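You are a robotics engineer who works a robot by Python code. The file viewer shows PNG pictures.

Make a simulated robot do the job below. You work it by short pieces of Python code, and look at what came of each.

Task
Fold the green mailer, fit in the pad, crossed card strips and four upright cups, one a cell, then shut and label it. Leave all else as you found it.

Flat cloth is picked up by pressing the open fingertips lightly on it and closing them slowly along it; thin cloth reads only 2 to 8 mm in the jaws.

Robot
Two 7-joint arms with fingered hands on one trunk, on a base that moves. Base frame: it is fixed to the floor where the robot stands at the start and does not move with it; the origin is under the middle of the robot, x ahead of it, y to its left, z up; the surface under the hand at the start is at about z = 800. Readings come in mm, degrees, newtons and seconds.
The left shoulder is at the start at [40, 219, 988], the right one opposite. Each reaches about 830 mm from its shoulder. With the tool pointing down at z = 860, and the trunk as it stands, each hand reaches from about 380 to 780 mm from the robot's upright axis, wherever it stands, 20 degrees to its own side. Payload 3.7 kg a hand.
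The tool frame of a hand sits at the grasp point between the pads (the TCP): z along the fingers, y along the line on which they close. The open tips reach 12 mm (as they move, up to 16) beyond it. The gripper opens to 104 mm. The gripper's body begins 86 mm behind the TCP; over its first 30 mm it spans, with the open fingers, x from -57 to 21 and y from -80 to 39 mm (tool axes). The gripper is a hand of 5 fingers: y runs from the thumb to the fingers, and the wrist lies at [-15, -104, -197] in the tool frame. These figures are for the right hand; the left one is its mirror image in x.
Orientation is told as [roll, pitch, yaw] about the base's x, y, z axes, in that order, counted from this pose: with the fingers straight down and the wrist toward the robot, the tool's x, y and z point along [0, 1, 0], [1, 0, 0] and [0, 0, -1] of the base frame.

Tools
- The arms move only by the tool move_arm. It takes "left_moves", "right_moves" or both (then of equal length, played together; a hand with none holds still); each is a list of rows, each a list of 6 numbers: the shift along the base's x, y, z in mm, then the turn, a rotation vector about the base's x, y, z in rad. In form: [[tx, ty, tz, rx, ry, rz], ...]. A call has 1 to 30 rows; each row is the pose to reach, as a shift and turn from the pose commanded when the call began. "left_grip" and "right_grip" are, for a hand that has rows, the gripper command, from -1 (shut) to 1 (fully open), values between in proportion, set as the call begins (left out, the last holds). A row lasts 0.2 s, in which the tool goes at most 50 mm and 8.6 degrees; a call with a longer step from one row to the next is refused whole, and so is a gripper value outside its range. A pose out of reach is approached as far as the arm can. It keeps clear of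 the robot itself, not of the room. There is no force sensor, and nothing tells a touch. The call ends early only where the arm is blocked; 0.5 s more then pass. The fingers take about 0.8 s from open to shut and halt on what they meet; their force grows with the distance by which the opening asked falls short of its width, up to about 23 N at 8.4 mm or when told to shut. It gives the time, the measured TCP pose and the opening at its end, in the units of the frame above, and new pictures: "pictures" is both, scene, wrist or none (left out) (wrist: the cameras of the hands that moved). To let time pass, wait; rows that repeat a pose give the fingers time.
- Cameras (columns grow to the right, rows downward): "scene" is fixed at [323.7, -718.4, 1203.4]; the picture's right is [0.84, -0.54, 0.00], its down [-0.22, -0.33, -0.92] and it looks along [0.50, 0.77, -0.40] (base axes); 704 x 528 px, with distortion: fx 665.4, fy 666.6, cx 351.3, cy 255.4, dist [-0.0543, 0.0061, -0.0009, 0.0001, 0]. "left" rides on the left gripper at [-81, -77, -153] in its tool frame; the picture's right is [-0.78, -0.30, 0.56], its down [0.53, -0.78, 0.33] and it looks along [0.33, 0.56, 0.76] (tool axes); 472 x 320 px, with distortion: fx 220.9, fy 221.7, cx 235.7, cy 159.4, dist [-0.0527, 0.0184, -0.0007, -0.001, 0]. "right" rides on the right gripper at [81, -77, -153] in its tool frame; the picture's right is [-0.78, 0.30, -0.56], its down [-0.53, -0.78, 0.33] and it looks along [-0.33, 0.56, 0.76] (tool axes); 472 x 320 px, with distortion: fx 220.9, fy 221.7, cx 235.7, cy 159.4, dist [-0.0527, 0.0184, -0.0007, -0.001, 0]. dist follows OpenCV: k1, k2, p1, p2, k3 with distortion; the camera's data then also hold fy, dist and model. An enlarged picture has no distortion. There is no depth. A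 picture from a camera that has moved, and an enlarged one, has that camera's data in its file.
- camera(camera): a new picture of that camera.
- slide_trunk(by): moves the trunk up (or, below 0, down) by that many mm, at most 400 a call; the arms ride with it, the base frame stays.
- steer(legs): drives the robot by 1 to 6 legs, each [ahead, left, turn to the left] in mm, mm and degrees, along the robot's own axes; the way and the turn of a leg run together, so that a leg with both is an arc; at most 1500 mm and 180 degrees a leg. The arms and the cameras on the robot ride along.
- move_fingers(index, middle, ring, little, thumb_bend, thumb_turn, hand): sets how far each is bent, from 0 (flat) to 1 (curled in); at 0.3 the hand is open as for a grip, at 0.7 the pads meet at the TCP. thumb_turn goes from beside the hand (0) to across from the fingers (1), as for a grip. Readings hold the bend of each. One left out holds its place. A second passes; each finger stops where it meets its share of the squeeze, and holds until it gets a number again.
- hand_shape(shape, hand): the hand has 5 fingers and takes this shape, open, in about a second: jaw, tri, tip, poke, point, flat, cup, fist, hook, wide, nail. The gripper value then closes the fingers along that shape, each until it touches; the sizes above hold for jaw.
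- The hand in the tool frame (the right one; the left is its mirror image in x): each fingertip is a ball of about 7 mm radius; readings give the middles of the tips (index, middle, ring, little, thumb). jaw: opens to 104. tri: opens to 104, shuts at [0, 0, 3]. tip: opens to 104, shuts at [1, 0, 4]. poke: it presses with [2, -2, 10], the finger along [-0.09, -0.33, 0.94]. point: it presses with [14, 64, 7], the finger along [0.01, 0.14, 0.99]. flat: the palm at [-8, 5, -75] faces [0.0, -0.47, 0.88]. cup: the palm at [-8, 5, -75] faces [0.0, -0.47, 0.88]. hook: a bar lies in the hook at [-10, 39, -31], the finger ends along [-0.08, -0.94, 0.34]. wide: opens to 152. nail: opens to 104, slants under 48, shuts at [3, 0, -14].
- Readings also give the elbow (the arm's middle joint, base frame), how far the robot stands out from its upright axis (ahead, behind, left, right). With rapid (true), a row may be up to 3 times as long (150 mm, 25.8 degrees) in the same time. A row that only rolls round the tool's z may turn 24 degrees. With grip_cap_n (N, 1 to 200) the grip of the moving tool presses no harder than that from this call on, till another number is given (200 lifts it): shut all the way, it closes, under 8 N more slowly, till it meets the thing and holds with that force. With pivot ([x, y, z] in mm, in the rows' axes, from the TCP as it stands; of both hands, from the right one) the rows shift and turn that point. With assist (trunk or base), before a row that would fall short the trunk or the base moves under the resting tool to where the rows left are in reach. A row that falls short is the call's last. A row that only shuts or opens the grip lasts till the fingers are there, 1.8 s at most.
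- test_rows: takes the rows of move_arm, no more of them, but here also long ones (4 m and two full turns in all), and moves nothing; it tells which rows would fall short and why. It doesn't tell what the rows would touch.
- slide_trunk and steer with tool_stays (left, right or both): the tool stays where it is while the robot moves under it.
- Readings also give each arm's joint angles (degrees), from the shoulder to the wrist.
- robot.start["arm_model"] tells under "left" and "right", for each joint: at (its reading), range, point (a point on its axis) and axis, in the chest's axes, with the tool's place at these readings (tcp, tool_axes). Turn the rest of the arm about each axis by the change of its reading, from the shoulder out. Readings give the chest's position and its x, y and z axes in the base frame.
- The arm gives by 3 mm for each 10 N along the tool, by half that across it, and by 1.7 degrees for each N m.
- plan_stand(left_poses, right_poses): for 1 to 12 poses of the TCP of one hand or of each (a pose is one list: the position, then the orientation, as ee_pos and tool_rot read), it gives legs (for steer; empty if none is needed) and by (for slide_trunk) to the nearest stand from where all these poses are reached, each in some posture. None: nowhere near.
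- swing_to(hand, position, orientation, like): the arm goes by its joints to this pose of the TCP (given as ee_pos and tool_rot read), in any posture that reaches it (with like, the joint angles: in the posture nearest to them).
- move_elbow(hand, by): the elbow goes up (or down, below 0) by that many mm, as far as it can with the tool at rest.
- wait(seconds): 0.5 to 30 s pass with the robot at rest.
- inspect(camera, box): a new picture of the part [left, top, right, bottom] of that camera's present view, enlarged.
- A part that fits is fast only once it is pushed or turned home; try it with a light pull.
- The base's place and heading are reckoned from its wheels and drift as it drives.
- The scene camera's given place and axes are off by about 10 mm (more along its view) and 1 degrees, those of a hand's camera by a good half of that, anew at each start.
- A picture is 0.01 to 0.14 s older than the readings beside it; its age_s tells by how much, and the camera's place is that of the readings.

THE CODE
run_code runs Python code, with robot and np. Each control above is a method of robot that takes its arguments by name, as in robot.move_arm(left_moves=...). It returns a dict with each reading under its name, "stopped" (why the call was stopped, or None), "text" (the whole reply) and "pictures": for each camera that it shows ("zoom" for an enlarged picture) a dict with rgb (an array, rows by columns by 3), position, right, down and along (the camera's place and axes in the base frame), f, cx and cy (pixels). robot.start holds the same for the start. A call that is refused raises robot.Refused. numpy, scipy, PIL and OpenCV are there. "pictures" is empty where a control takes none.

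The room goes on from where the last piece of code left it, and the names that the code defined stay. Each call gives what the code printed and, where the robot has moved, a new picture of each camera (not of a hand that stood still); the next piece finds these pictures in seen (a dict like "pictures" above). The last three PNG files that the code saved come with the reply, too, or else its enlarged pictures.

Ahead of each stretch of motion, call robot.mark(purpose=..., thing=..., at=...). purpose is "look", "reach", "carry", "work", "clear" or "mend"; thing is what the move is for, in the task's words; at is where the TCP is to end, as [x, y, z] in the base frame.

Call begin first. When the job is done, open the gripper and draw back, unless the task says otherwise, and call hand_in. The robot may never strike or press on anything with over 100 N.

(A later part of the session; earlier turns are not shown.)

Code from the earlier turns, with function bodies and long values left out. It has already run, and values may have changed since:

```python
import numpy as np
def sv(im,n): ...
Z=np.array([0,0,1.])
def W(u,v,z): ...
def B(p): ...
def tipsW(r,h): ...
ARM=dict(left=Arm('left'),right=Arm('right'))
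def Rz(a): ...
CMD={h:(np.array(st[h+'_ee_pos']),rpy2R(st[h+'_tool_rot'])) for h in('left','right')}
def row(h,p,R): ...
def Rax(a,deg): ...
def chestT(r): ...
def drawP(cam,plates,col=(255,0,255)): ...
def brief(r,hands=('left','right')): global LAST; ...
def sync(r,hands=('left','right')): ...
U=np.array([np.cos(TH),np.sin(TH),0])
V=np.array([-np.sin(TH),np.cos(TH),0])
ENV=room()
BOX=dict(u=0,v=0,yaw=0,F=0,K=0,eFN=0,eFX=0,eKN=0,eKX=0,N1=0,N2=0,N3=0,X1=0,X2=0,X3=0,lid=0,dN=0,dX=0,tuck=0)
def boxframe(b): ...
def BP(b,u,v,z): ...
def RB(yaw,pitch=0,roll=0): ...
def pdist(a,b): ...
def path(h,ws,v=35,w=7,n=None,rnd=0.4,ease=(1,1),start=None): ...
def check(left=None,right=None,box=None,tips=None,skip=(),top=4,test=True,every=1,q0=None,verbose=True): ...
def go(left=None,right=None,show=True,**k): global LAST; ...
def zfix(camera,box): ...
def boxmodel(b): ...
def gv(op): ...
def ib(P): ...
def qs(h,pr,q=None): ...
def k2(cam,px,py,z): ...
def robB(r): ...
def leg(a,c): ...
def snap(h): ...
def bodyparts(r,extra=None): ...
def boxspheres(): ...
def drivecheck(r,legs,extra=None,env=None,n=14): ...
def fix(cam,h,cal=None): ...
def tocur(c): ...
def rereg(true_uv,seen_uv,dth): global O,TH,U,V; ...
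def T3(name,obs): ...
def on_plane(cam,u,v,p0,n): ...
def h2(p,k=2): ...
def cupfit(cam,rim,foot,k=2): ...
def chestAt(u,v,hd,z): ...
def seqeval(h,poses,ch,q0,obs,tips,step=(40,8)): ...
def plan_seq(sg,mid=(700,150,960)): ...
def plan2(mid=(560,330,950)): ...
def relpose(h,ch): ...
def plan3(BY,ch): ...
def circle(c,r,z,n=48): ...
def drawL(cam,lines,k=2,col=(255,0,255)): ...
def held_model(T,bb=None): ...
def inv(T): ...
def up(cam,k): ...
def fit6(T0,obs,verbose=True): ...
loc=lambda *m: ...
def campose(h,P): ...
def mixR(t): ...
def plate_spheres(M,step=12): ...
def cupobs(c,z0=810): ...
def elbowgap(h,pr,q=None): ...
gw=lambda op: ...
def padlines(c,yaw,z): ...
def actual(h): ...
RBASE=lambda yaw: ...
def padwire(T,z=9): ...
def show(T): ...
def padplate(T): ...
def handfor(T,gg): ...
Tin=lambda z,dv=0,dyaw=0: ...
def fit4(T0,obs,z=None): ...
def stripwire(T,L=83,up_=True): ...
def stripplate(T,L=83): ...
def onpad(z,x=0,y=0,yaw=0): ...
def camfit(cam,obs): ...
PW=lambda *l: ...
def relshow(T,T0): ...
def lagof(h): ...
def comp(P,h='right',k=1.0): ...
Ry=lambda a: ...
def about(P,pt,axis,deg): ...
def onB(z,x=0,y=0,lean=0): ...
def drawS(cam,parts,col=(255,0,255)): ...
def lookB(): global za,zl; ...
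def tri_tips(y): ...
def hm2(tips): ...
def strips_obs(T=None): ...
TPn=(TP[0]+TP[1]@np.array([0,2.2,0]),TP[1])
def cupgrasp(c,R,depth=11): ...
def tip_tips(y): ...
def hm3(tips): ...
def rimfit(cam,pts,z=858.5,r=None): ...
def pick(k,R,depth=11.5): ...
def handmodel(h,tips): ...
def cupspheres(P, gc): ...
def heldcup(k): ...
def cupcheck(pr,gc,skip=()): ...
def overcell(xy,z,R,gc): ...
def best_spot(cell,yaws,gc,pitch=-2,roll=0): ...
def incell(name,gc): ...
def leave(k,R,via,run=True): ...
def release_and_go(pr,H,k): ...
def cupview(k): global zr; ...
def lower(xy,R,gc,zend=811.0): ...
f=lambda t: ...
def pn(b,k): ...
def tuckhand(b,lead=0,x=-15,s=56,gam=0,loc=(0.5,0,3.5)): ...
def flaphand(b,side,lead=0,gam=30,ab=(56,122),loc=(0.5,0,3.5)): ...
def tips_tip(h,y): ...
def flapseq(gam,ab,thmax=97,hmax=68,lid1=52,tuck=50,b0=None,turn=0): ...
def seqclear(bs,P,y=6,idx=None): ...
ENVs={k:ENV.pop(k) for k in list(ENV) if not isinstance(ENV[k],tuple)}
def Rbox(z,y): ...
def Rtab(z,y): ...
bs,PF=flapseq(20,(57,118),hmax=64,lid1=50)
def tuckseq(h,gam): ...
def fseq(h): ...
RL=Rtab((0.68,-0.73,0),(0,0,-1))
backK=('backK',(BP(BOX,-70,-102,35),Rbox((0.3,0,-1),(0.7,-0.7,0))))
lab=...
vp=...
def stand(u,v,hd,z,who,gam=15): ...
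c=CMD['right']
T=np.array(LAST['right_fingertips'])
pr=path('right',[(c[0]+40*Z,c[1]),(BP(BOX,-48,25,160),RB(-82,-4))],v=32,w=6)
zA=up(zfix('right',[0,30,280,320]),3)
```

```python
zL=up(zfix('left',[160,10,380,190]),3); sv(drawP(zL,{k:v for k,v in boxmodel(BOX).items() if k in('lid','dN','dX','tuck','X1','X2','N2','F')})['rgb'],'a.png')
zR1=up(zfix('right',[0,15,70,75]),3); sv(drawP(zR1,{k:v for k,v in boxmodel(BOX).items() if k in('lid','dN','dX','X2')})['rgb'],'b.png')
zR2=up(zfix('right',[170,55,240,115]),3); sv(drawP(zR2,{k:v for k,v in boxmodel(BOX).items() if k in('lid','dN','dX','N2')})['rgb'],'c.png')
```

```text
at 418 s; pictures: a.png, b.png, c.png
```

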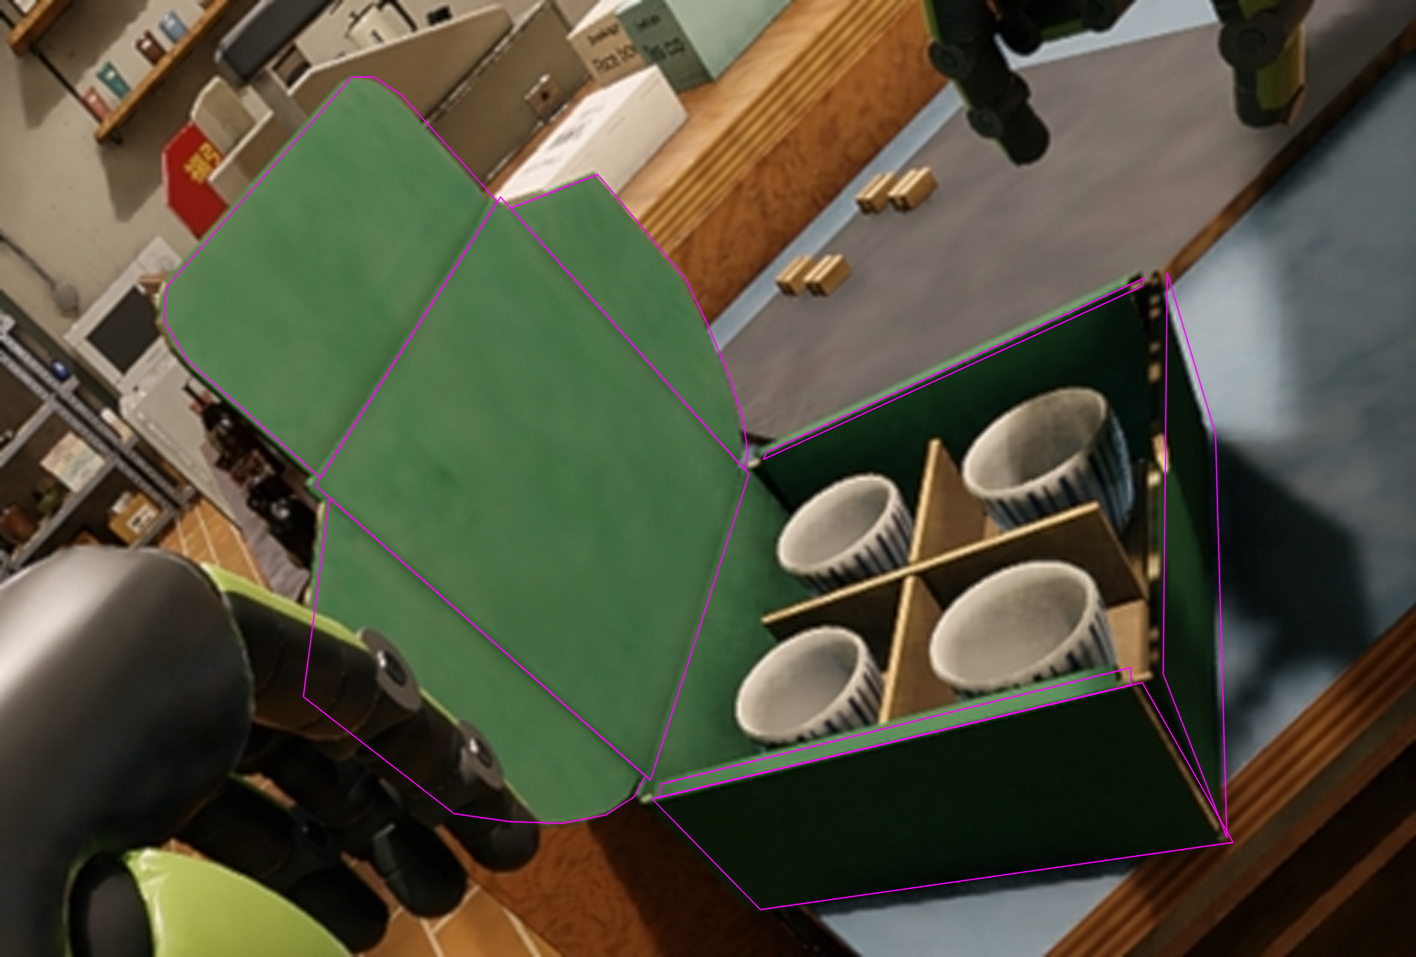

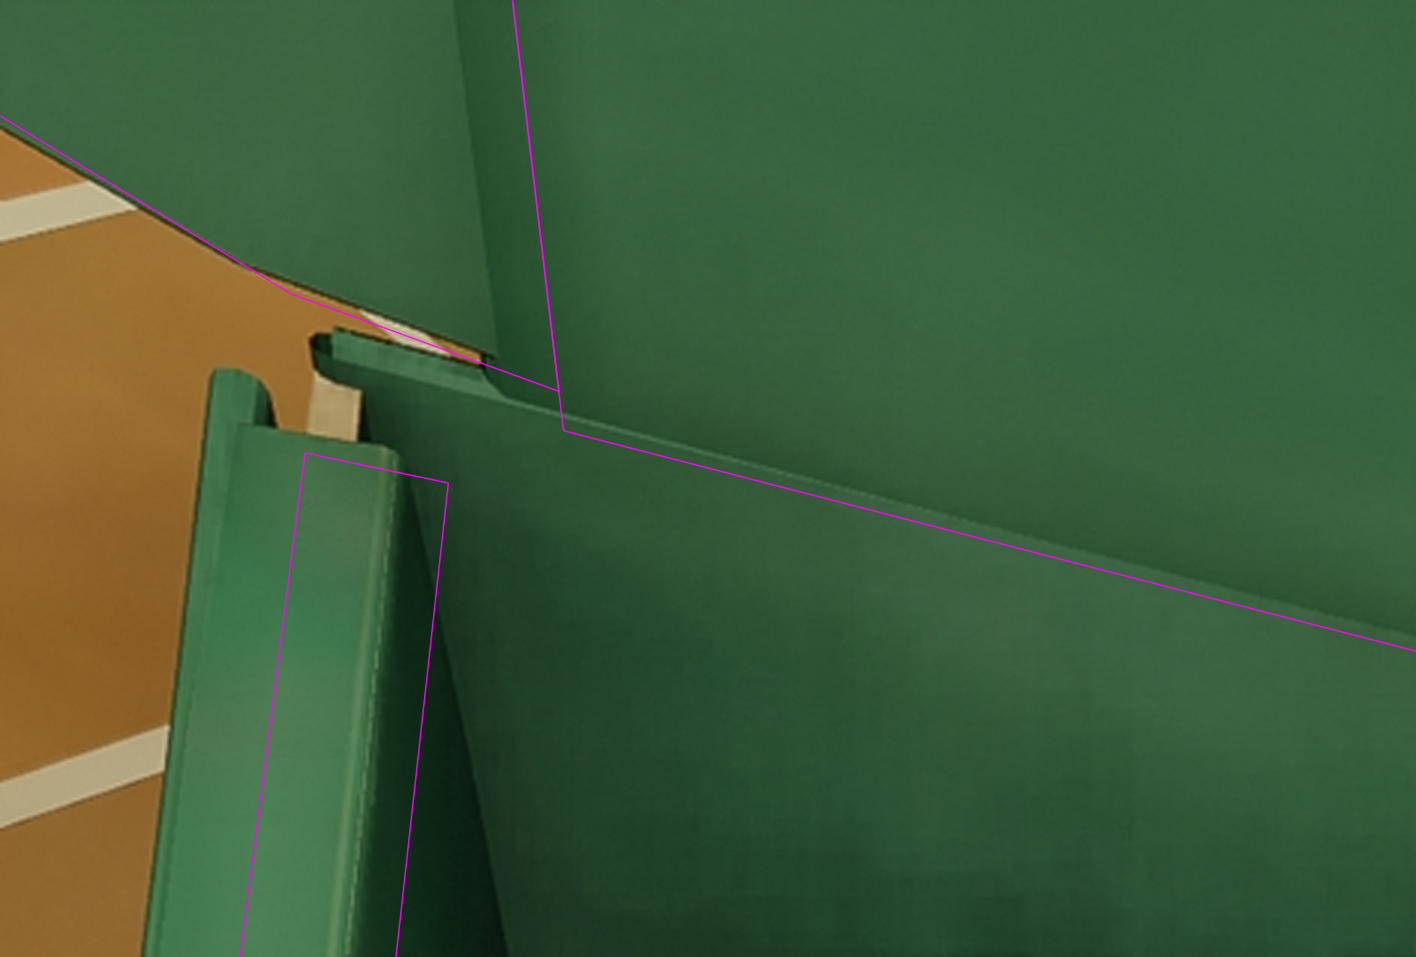

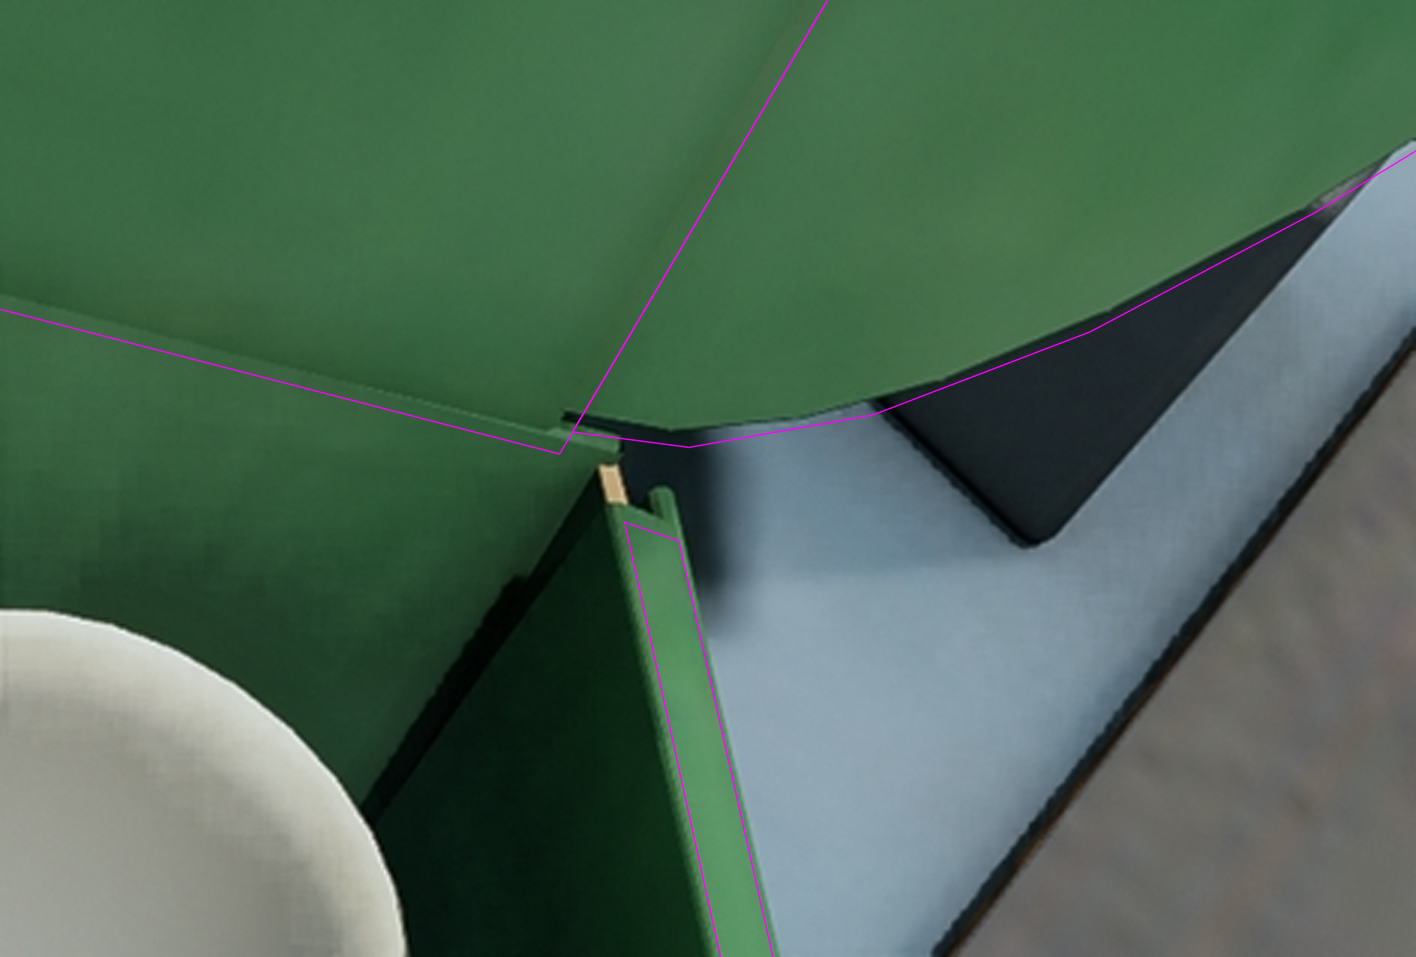

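```python
BOX.update(u=BOX['u']+2.15,v=BOX['v']+0.62)
def TK(t,b=None): return tuckhand(dict(b or BOX,tuck=t),14-29*t/100,x=-22,s=55,gam=15)
G=TK(0); PRE=(G[0]-38*G[1][:,2],G[1])
pr=path('right',[(BP(BOX,-38,20,290),RB(-62,-8,0)),(PRE[0]+12*Z+35*boxframe(BOX)[2],G[1]),PRE],v=36,w=7)
wl,q=check(right=pr,box=BOX,tips={'right':tips_tip('right',24)},top=5); qs('right',pr[::2])
pr2=[PRE,G]+[TK(t) for t in np.linspace(0,100,11)[1:]]; bs=[BOX,BOX]+[dict(BOX,tuck=t) for t in np.linspace(0,100,11)[1:]]
check(right=pr2,box=bs,tips={'right':tips_tip('right',7)},q0=q,test=False,top=8); qs('right',pr2,q['right']); print(elbowgap('right',pr2,q['right']))
print(robot.test_rows(right_moves=[row('right',*x) for x in pr+pr2[1:]])['text'][:600])
```

```text
10 rows; closest: [(20.8, 'r:index_tip', 'tuck', 8), (26.0, 'r:index', 'tuck', 8), (26.2, 'r:thumb_tip', 'tuck', 9), (30.8, 'r:thumb', 'tuck', 9), (40.6, 'r:ring', 'tuck', 9)]
  arm: [(185.1, 'l:palm', 'r:cam', 0), (185.3, 'l:index', 'r:cam', 0), (291.7, 'l:index', 'r:thumb_tip', 7)]
   right q [105, 47, -92, 85, 78, -57, 50] elbow [ 410.  335. 1258.]
   ['every row is in reach']
[98, 49, -107, 133, 51, -99, 119] [-50.1 102.3 177.3] 281.0 0
[105, 50, -103, 127, 55, -93, 103] [-43.9  60.5 234.5] 307.0 0
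[110, 51, -99, 119, 60, -83, 86] [-38.4  14.9 288.6] 347.0 0
[110, 52, -95, 104, 69, -68, 68] [-34.9 -41.4 331.7] 406.0 0
[107, 48, -93, 88, 78, -58, 52] [-33.2 -98.4 346.8] 467.0 0
12 rows; closest: [(-2.4, 'r:thumb_tip', 'tuck', 11), (-1.7, 'r:index_tip', 'tuck', 1), (-1.6, 'r:index', 'tuck', 1), (-0.6, 'r:thumb', 'tuck', 11), (9.9, 'r:little', 'tuck', 1), (10.0, 'r:ring', 'tuck', 1), (12.3, 'r:middle', 'tuck', 1), (32.5, 'r:middle_tip', 'tuck', 4)]
  arm: [(225.7, 'l:index', 'r:cam', 9), (229.7, 'l:index_tip', 'r:cam', 11), (235.1, 'l:palm', 'r:cam', 7)]
   right q [55, 55, -88, 106, -73, -63, 136] elbow [ 342.  357. 1083.]
[105, 47, -92, 85, 78, -57, 50] [ -33.2 -110.2  342.8] 478.0 0
[102, 46, -94, 86, 75, -53, 53] [ -23.4 -115.4  306.5] 475.0 0
[102, 50, -95, 95, 63, -49, 62] [ -23.4 -105.4  306.5] 443.0 0
[100, 54, -95, 103, 49, -46, 72] [-23.4 -95.6 304.9] 413.0 0
[96, 57, -95, 109, 34, -45, 82] [-23.4 -86.1 301.5] 387.0 0
[90, 60, -93, 114, 18, -46, 91] [-23.4 -77.4 296.6] 366.0 0
[83, 61, -91, 118, 1, -47, 99] [-23.4 -69.7 290.3] 351.0 0
[76, 62, -89, 119, -16, -48, 107] [-23.4 -63.2 282.8] 345.0 0
[69, 62, -87, 119, -32, -50, 115] [-23.4 -58.  274.2] 347.0 0
[63, 60, -87, 116, -48, -54, 122] [-23.4 -54.4 264.9] 357.0 0
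[58, 58, -87, 112, -61, -58, 129] [-23.4 -52.5 255.1] 375.0 0
[55, 55, -88, 106, -73, -63, 136] [-23.4 -52.2 245.1] 399.0 0
[(247, 1257), (244, 1244), (222, 1238), (201, 1228), (180, 1213), (160, 1195), (142, 1176), (127, 1155), (118, 1136), (114, 1117), (115, 1099), (121, 1082)]
every row is in reach
right fingertips at the last pose, as now bent (base frame): [[1354.0, 493.0, 1083.0], [1295.0, 500.0, 1048.0], [1283.0, 487.0, 1046.0], [1274.0, 478.0, 1045.0], [1339.0, 501.0, 1003.0]]
at 418 s; pictures: scene
```

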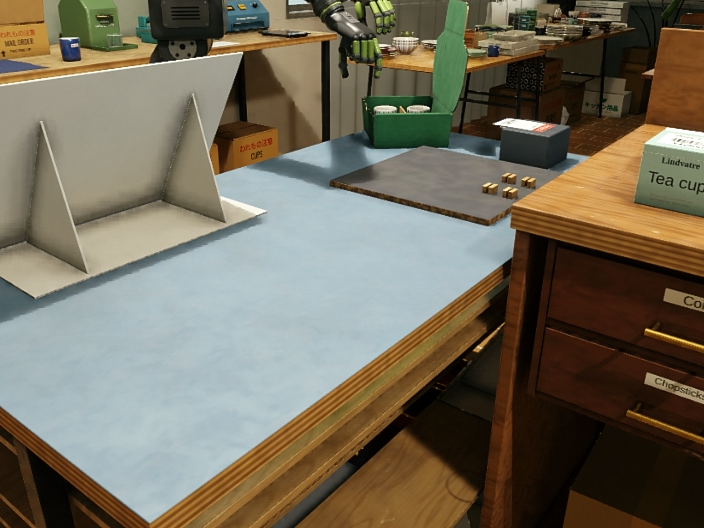

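```python
Gc=(G[0]-2*Z,G[1])
pr=path('right',[(BP(BOX,-38,20,290),RB(-62,-8,0)),(PRE[0]+14*Z+35*boxframe(BOX)[2],G[1]),(PRE[0]+4*Z,G[1]),Gc],v=34,w=7)
wl,q=check(right=pr,box=BOX,tips={'right':tips_tip('right',25)},top=4)
if wl[0][0]>8:
    robot.mark(purpose='reach',thing='mailer tuck flap',at=G[0].tolist())
    r=go(right=pr,right_grip=gv(34))
    LID=lambda b: {k:v for k,v in boxmodel(b).items() if k in('lid','dN','dX','tuck','X2','N2','F')}
    def lidview(b=None,rb=[60,30,330,290],lb=[150,0,380,190],sb=[340,0,500,160]):
        global zR,zL,zS
        b=b or BOX
        zR=up(zfix('right',rb),3); zL=up(zfix('left',lb),3); zS=up(zfix('scene',sb),2)
        for z,n in((zR,'a.png'),(zL,'b.png'),(zS,'c.png')): sv(drawP(z,LID(b))['rgb'],n)
    lidview(); print('tips box',[ib(t) for t in tipsW(r,'right')[[0,4]]])
```

```text
12 rows; closest: [(8.1, 'r:little', 'tuck', 11), (8.3, 'r:ring', 'tuck', 11), (10.4, 'r:middle', 'tuck', 11), (13.5, 'r:index_tip', 'tuck', 10)]
  arm: [(185.0, 'l:palm', 'r:cam', 0), (185.2, 'l:index', 'r:cam', 0), (284.5, 'l:index', 'r:thumb_tip', 7)]
   right q [102, 46, -94, 86, 74, -53, 53] elbow [ 417.  333. 1243.]
   ['every row is in reach']
t 420.9 stopped: None robot [921.2, 935.7, -27.2] chest [925.6, 934.9, 1195.3]
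  right B [ 841.4  237.2 1105.5] rpyB [ 14.9  -8.3 -47.3] open 33.7 q [102, 47, -93, 87, 74, -55, 54] elbowB [ 414.  333. 1244.]
   right lag [-0.7  0.3  2.6] deg 0.1 tipsB [[858.5, 219.8, 1105.8], [818.9, 230.2, 1147.7], [803.8, 221.4, 1150.7], [794.0, 213.6, 1154.0], [825.7, 255.6, 1099.2]]
tips box [array([ -22.9, -139.1,  307.4]), array([-22.6, -90.6, 300.8])]
at 421 s; pictures: scene, right, a.png, b.png, c.png
```

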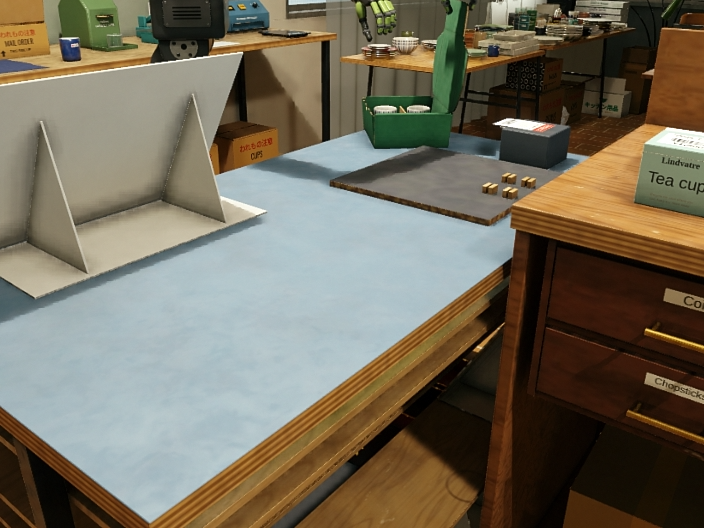

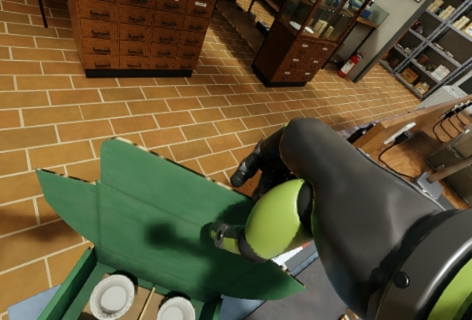

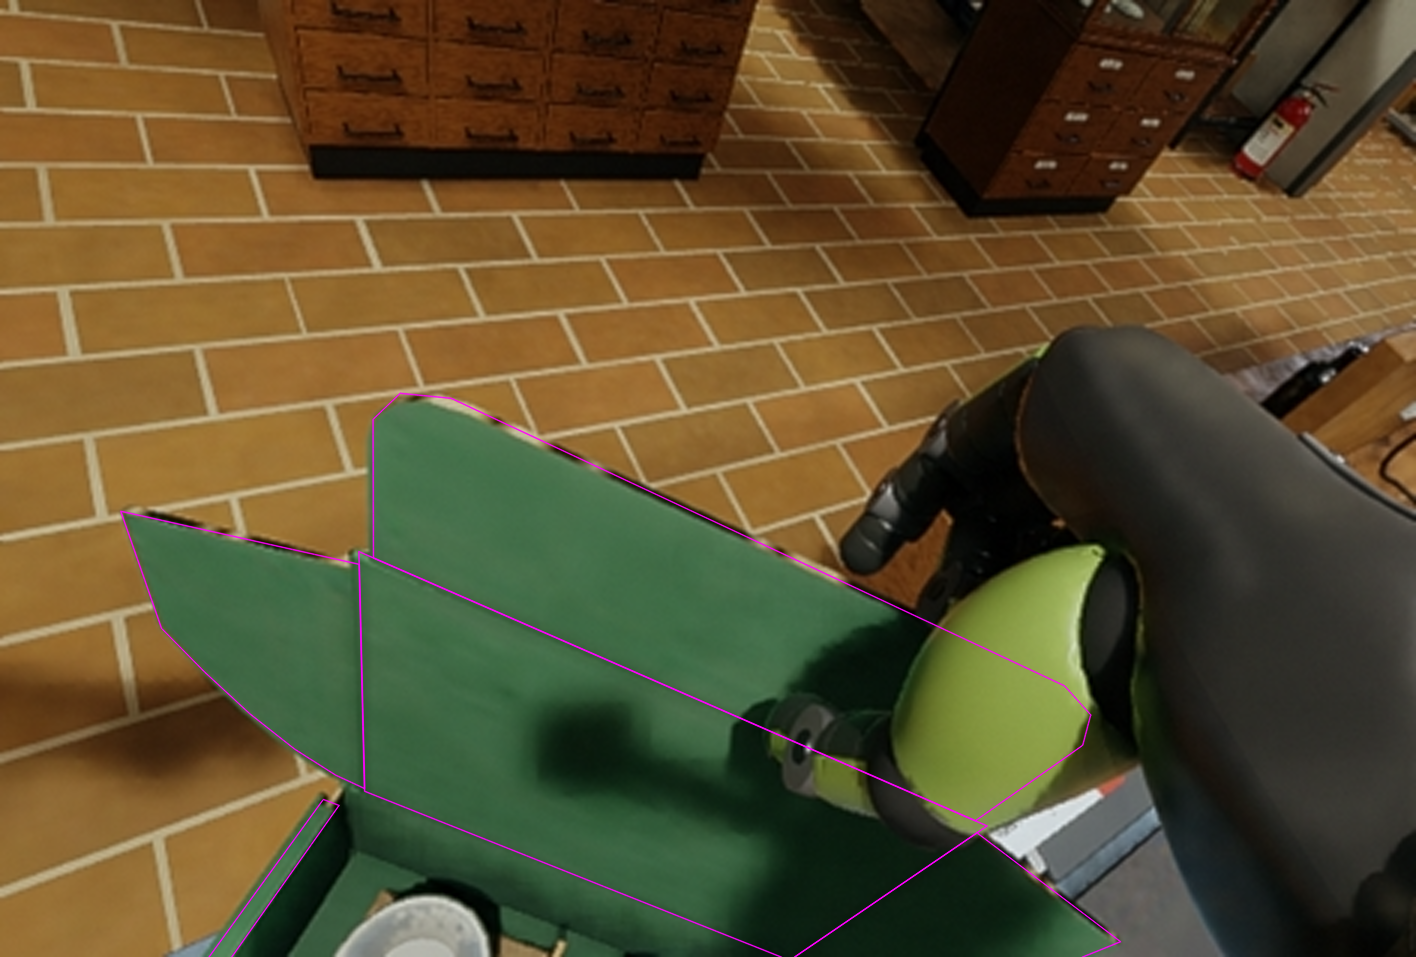

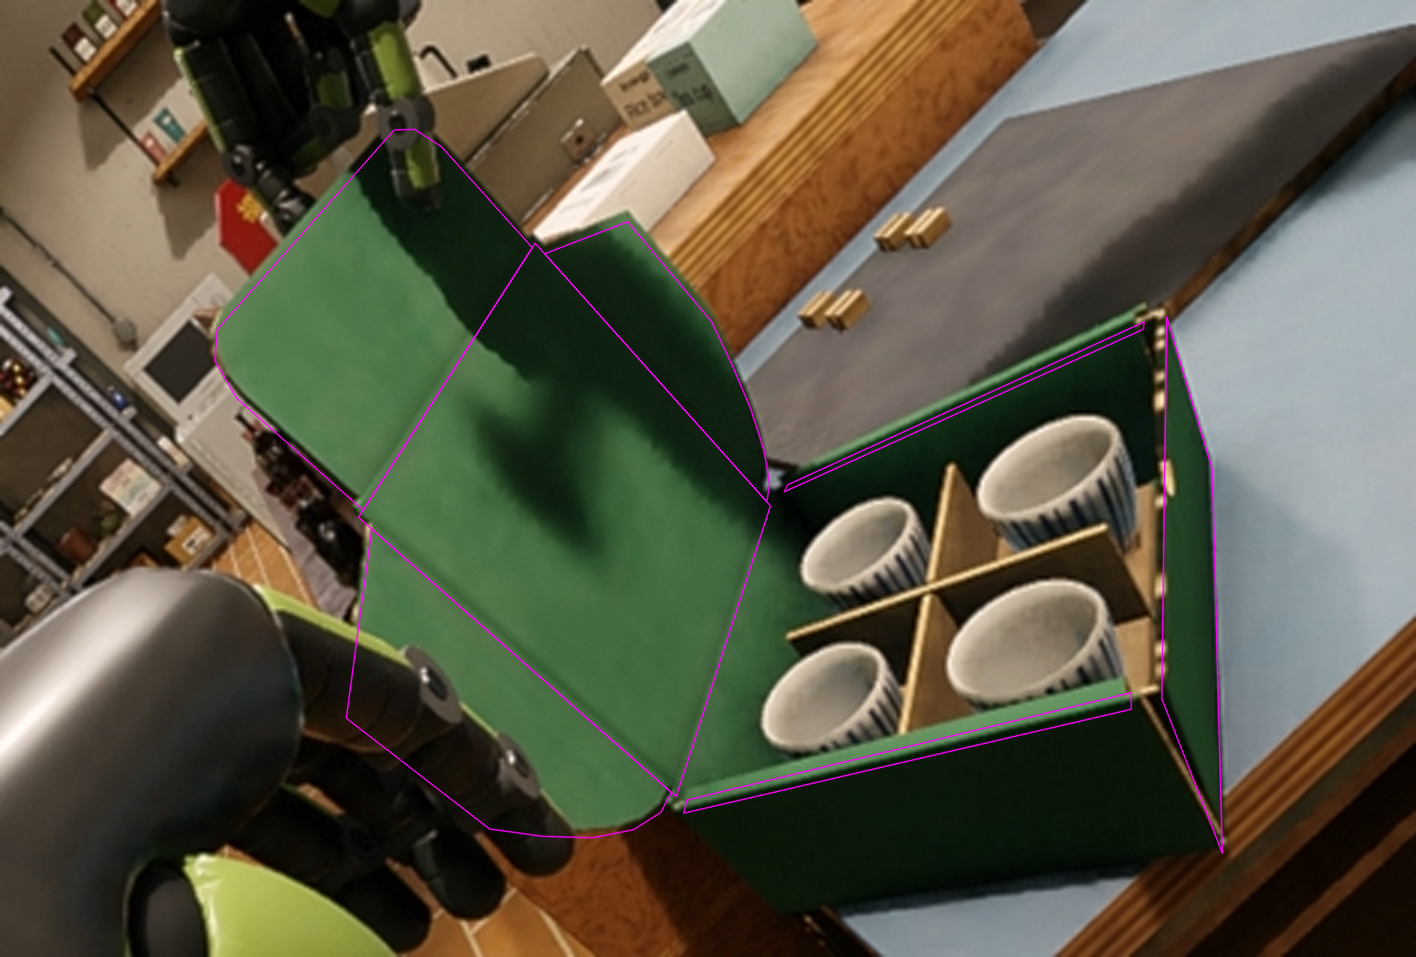

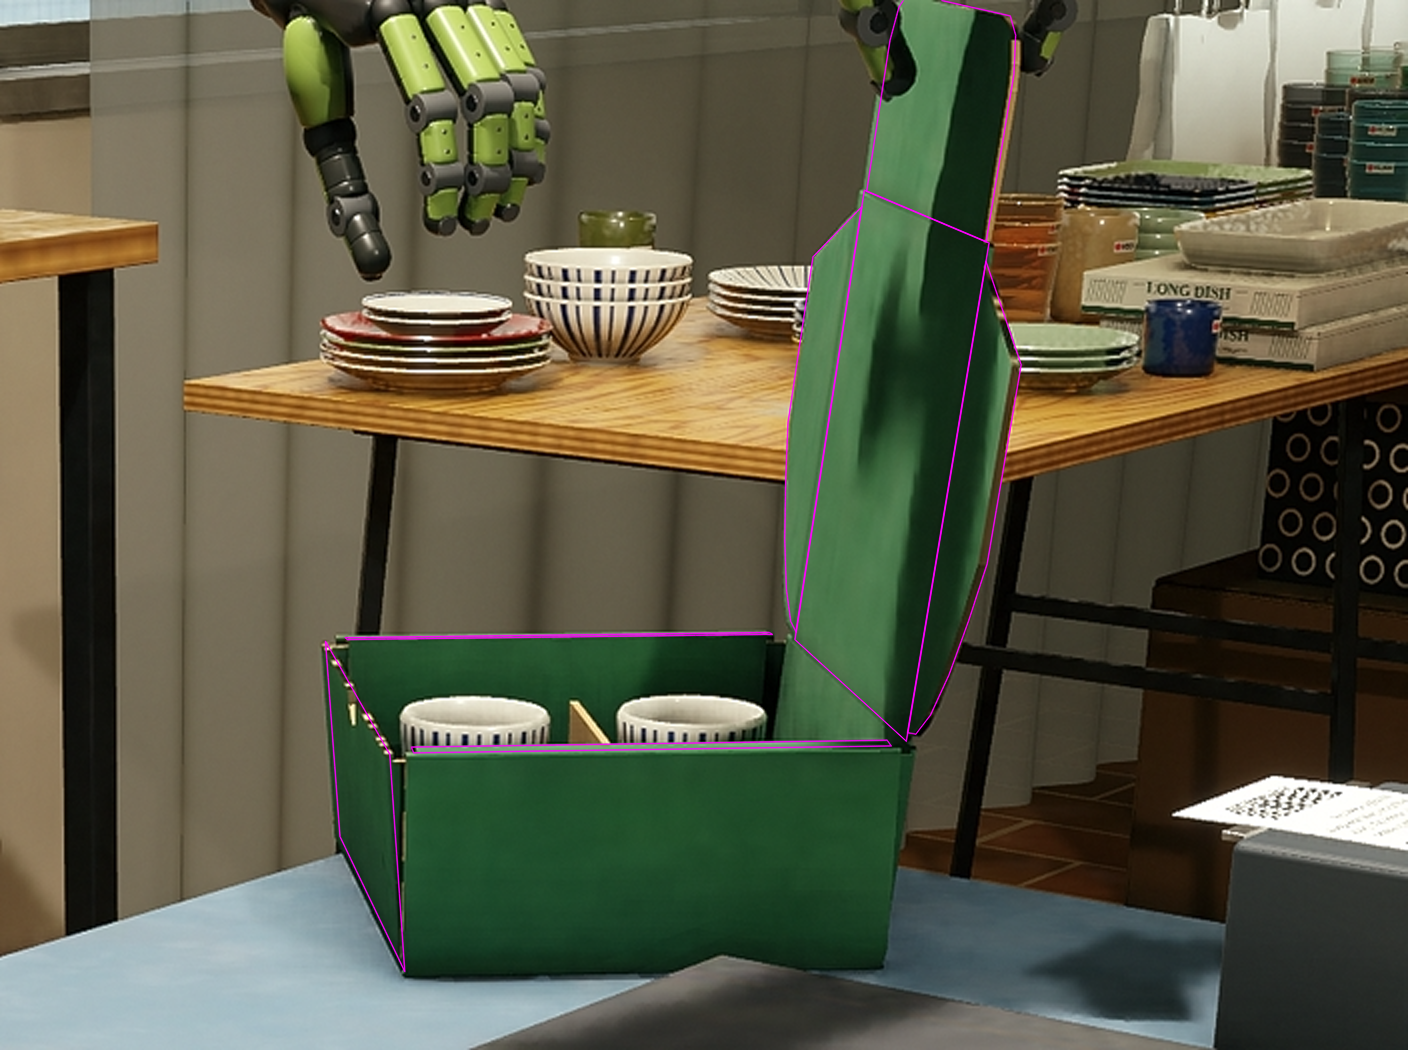

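```python
robot.mark(purpose='work',thing='mailer tuck flap',at=TK(100)[0].tolist())
r=go(right=[CMD['right']],right_grip=-1,grip_cap_n=14); print(r['right_fingertips'],[ib(t) for t in tipsW(r,'right')[[0,4]]])
def TK2(t):
    b=dict(BOX,tuck=t,lid=BOX['lid']+2.8*min(1,t/60)); P=tuckhand(b,np.interp(t,[0,12,40,100],[14,20,14,-14]),x=-22,s=55,gam=15); return (P[0]-2*Z,P[1])
ts=[3,8,15,23,32,41,50,59,68,77,86,94,99,101]
pr=[TK2(t) for t in ts]; print([round(pdist(a_,b_)[1],1) for a_,b_ in zip([CMD['right']]+pr[:-1],pr)])
ts=[1.5,6,12,20,29,39,49,59,69,79,88,95,99.5,101]; pr=[TK2(t) for t in ts]; st_=[round(pdist(a_,b_)[1],1) for a_,b_ in zip([CMD['right']]+pr[:-1],pr)]; print(st_)
T=np.array(r['right_fingertips'])
if max(st_)<=8.6 and T[0,1]-T[4,1]<20:
    r=go(right=pr); print(r['right_fingertips'],[ib(t) for t in tipsW(r,'right')[[0,4]]])
    lidview(dict(BOX,tuck=101,lid=2))
```

```text
t 422.4 stopped: None robot [921.2, 935.7, -27.2] chest [925.8, 935.0, 1195.3]
  right B [ 841.4  237.3 1105.1] rpyB [ 14.9  -8.3 -47.3] open 0.2 q [102, 47, -93, 87, 74, -55, 54] elbowB [ 414.  333. 1243.]
   right lag [-0.6  0.4  2.2] deg 0.1 tipsB [[847.0, 235.0, 1102.2], [818.7, 230.4, 1149.3], [803.4, 221.8, 1152.6], [793.4, 214.6, 1155.0], [835.9, 244.7, 1101.4]]
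[[1.5, 5.0, 4.2], [-9.0, -3.8, -49.2], [-24.5, -7.4, -57.3], [-35.7, -8.5, -63.0], [0.3, -9.6, 2.5]] [array([ -21. , -120.1,  303.8]), array([ -22.6, -105.5,  303. ])]
[np.float64(4.6), np.float64(7.7), np.float64(8.7), np.float64(6.7), np.float64(7.5), np.float64(7.2), np.float64(5.2), np.float64(5.2), np.float64(4.8), np.float64(4.8), np.float64(4.8), np.float64(4.3), np.float64(2.7), np.float64(1.5)]
[np.float64(2.3), np.float64(7.0), np.float64(9.3), np.float64(6.7), np.float64(7.5), np.float64(8.3), np.float64(6.1), np.float64(5.8), np.float64(5.4), np.float64(5.3), np.float64(4.8), np.float64(3.7), np.float64(2.4), np.float64(1.3)]
at 422 s; pictures: scene, right
```

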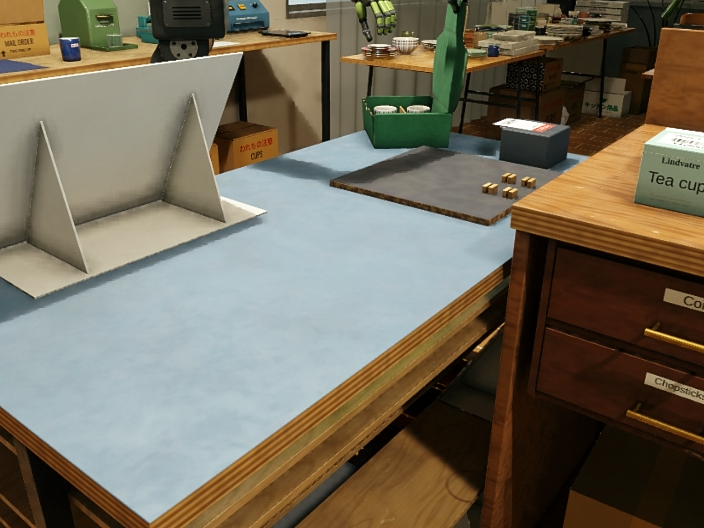

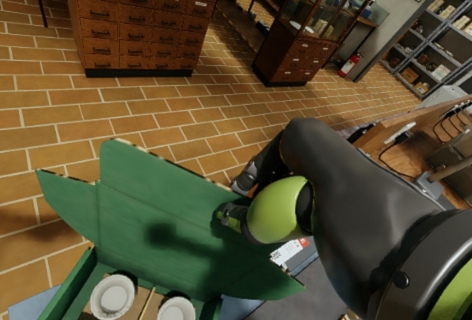

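```python
def TK2(t):
    b=dict(BOX,tuck=t,lid=BOX['lid']+0.6+2.2*min(1,t/60)); P=tuckhand(b,np.interp(t,[0,12,40,100],[13.4,20,14,-14]),x=-22,s=55,gam=15,loc=(0.9,-2.3,3.4)); return (P[0]-2*Z,P[1])
ts=[2,6.5,11.5,20,29,38,48,59,69,79,88,95,99.5,101]; pr=[TK2(t) for t in ts]; st_=[round(float(pdist(a_,b_)[1]),1) for a_,b_ in zip([CMD['right']]+pr[:-1],pr)]; print(st_)
if max(st_)<=8.5:
    r=go(right=pr); print(r['right_fingertips'],[ib(t) for t in tipsW(r,'right')[[0,4]]])
    lidview(dict(BOX,tuck=101,lid=2))
```

```text
[3.2, 7.1, 7.9, 7.4, 7.4, 7.4, 6.2, 6.3, 5.4, 5.3, 4.8, 3.7, 2.4, 1.3]
t 425.7 stopped: None robot [921.2, 935.7, -27.2] chest [925.0, 935.3, 1193.8]
  right B [ 793.   290.  1043.6] rpyB [ 16.  -84.5 -48.3] open 0.2 q [52, 55, -87, 105, -81, -67, 138] elbowB [ 339.  362. 1072.]
   right lag [-0.8  1.5  3.1] deg 0.5 tipsB [[798.2, 287.4, 1048.2], [738.8, 313.7, 1045.3], [724.6, 303.1, 1044.3], [713.7, 296.3, 1043.4], [795.2, 288.9, 1035.8]]
[[0.7, 5.1, 5.3], [-9.0, -3.5, -58.4], [-25.5, -4.6, -64.6], [-37.2, -5.7, -70.1], [0.0, -7.5, 3.2]] [array([-21.3, -48.5, 249.8]), array([-22.5, -45.4, 237.4])]
at 426 s; pictures: scene, right, a.png, b.png, c.png
```

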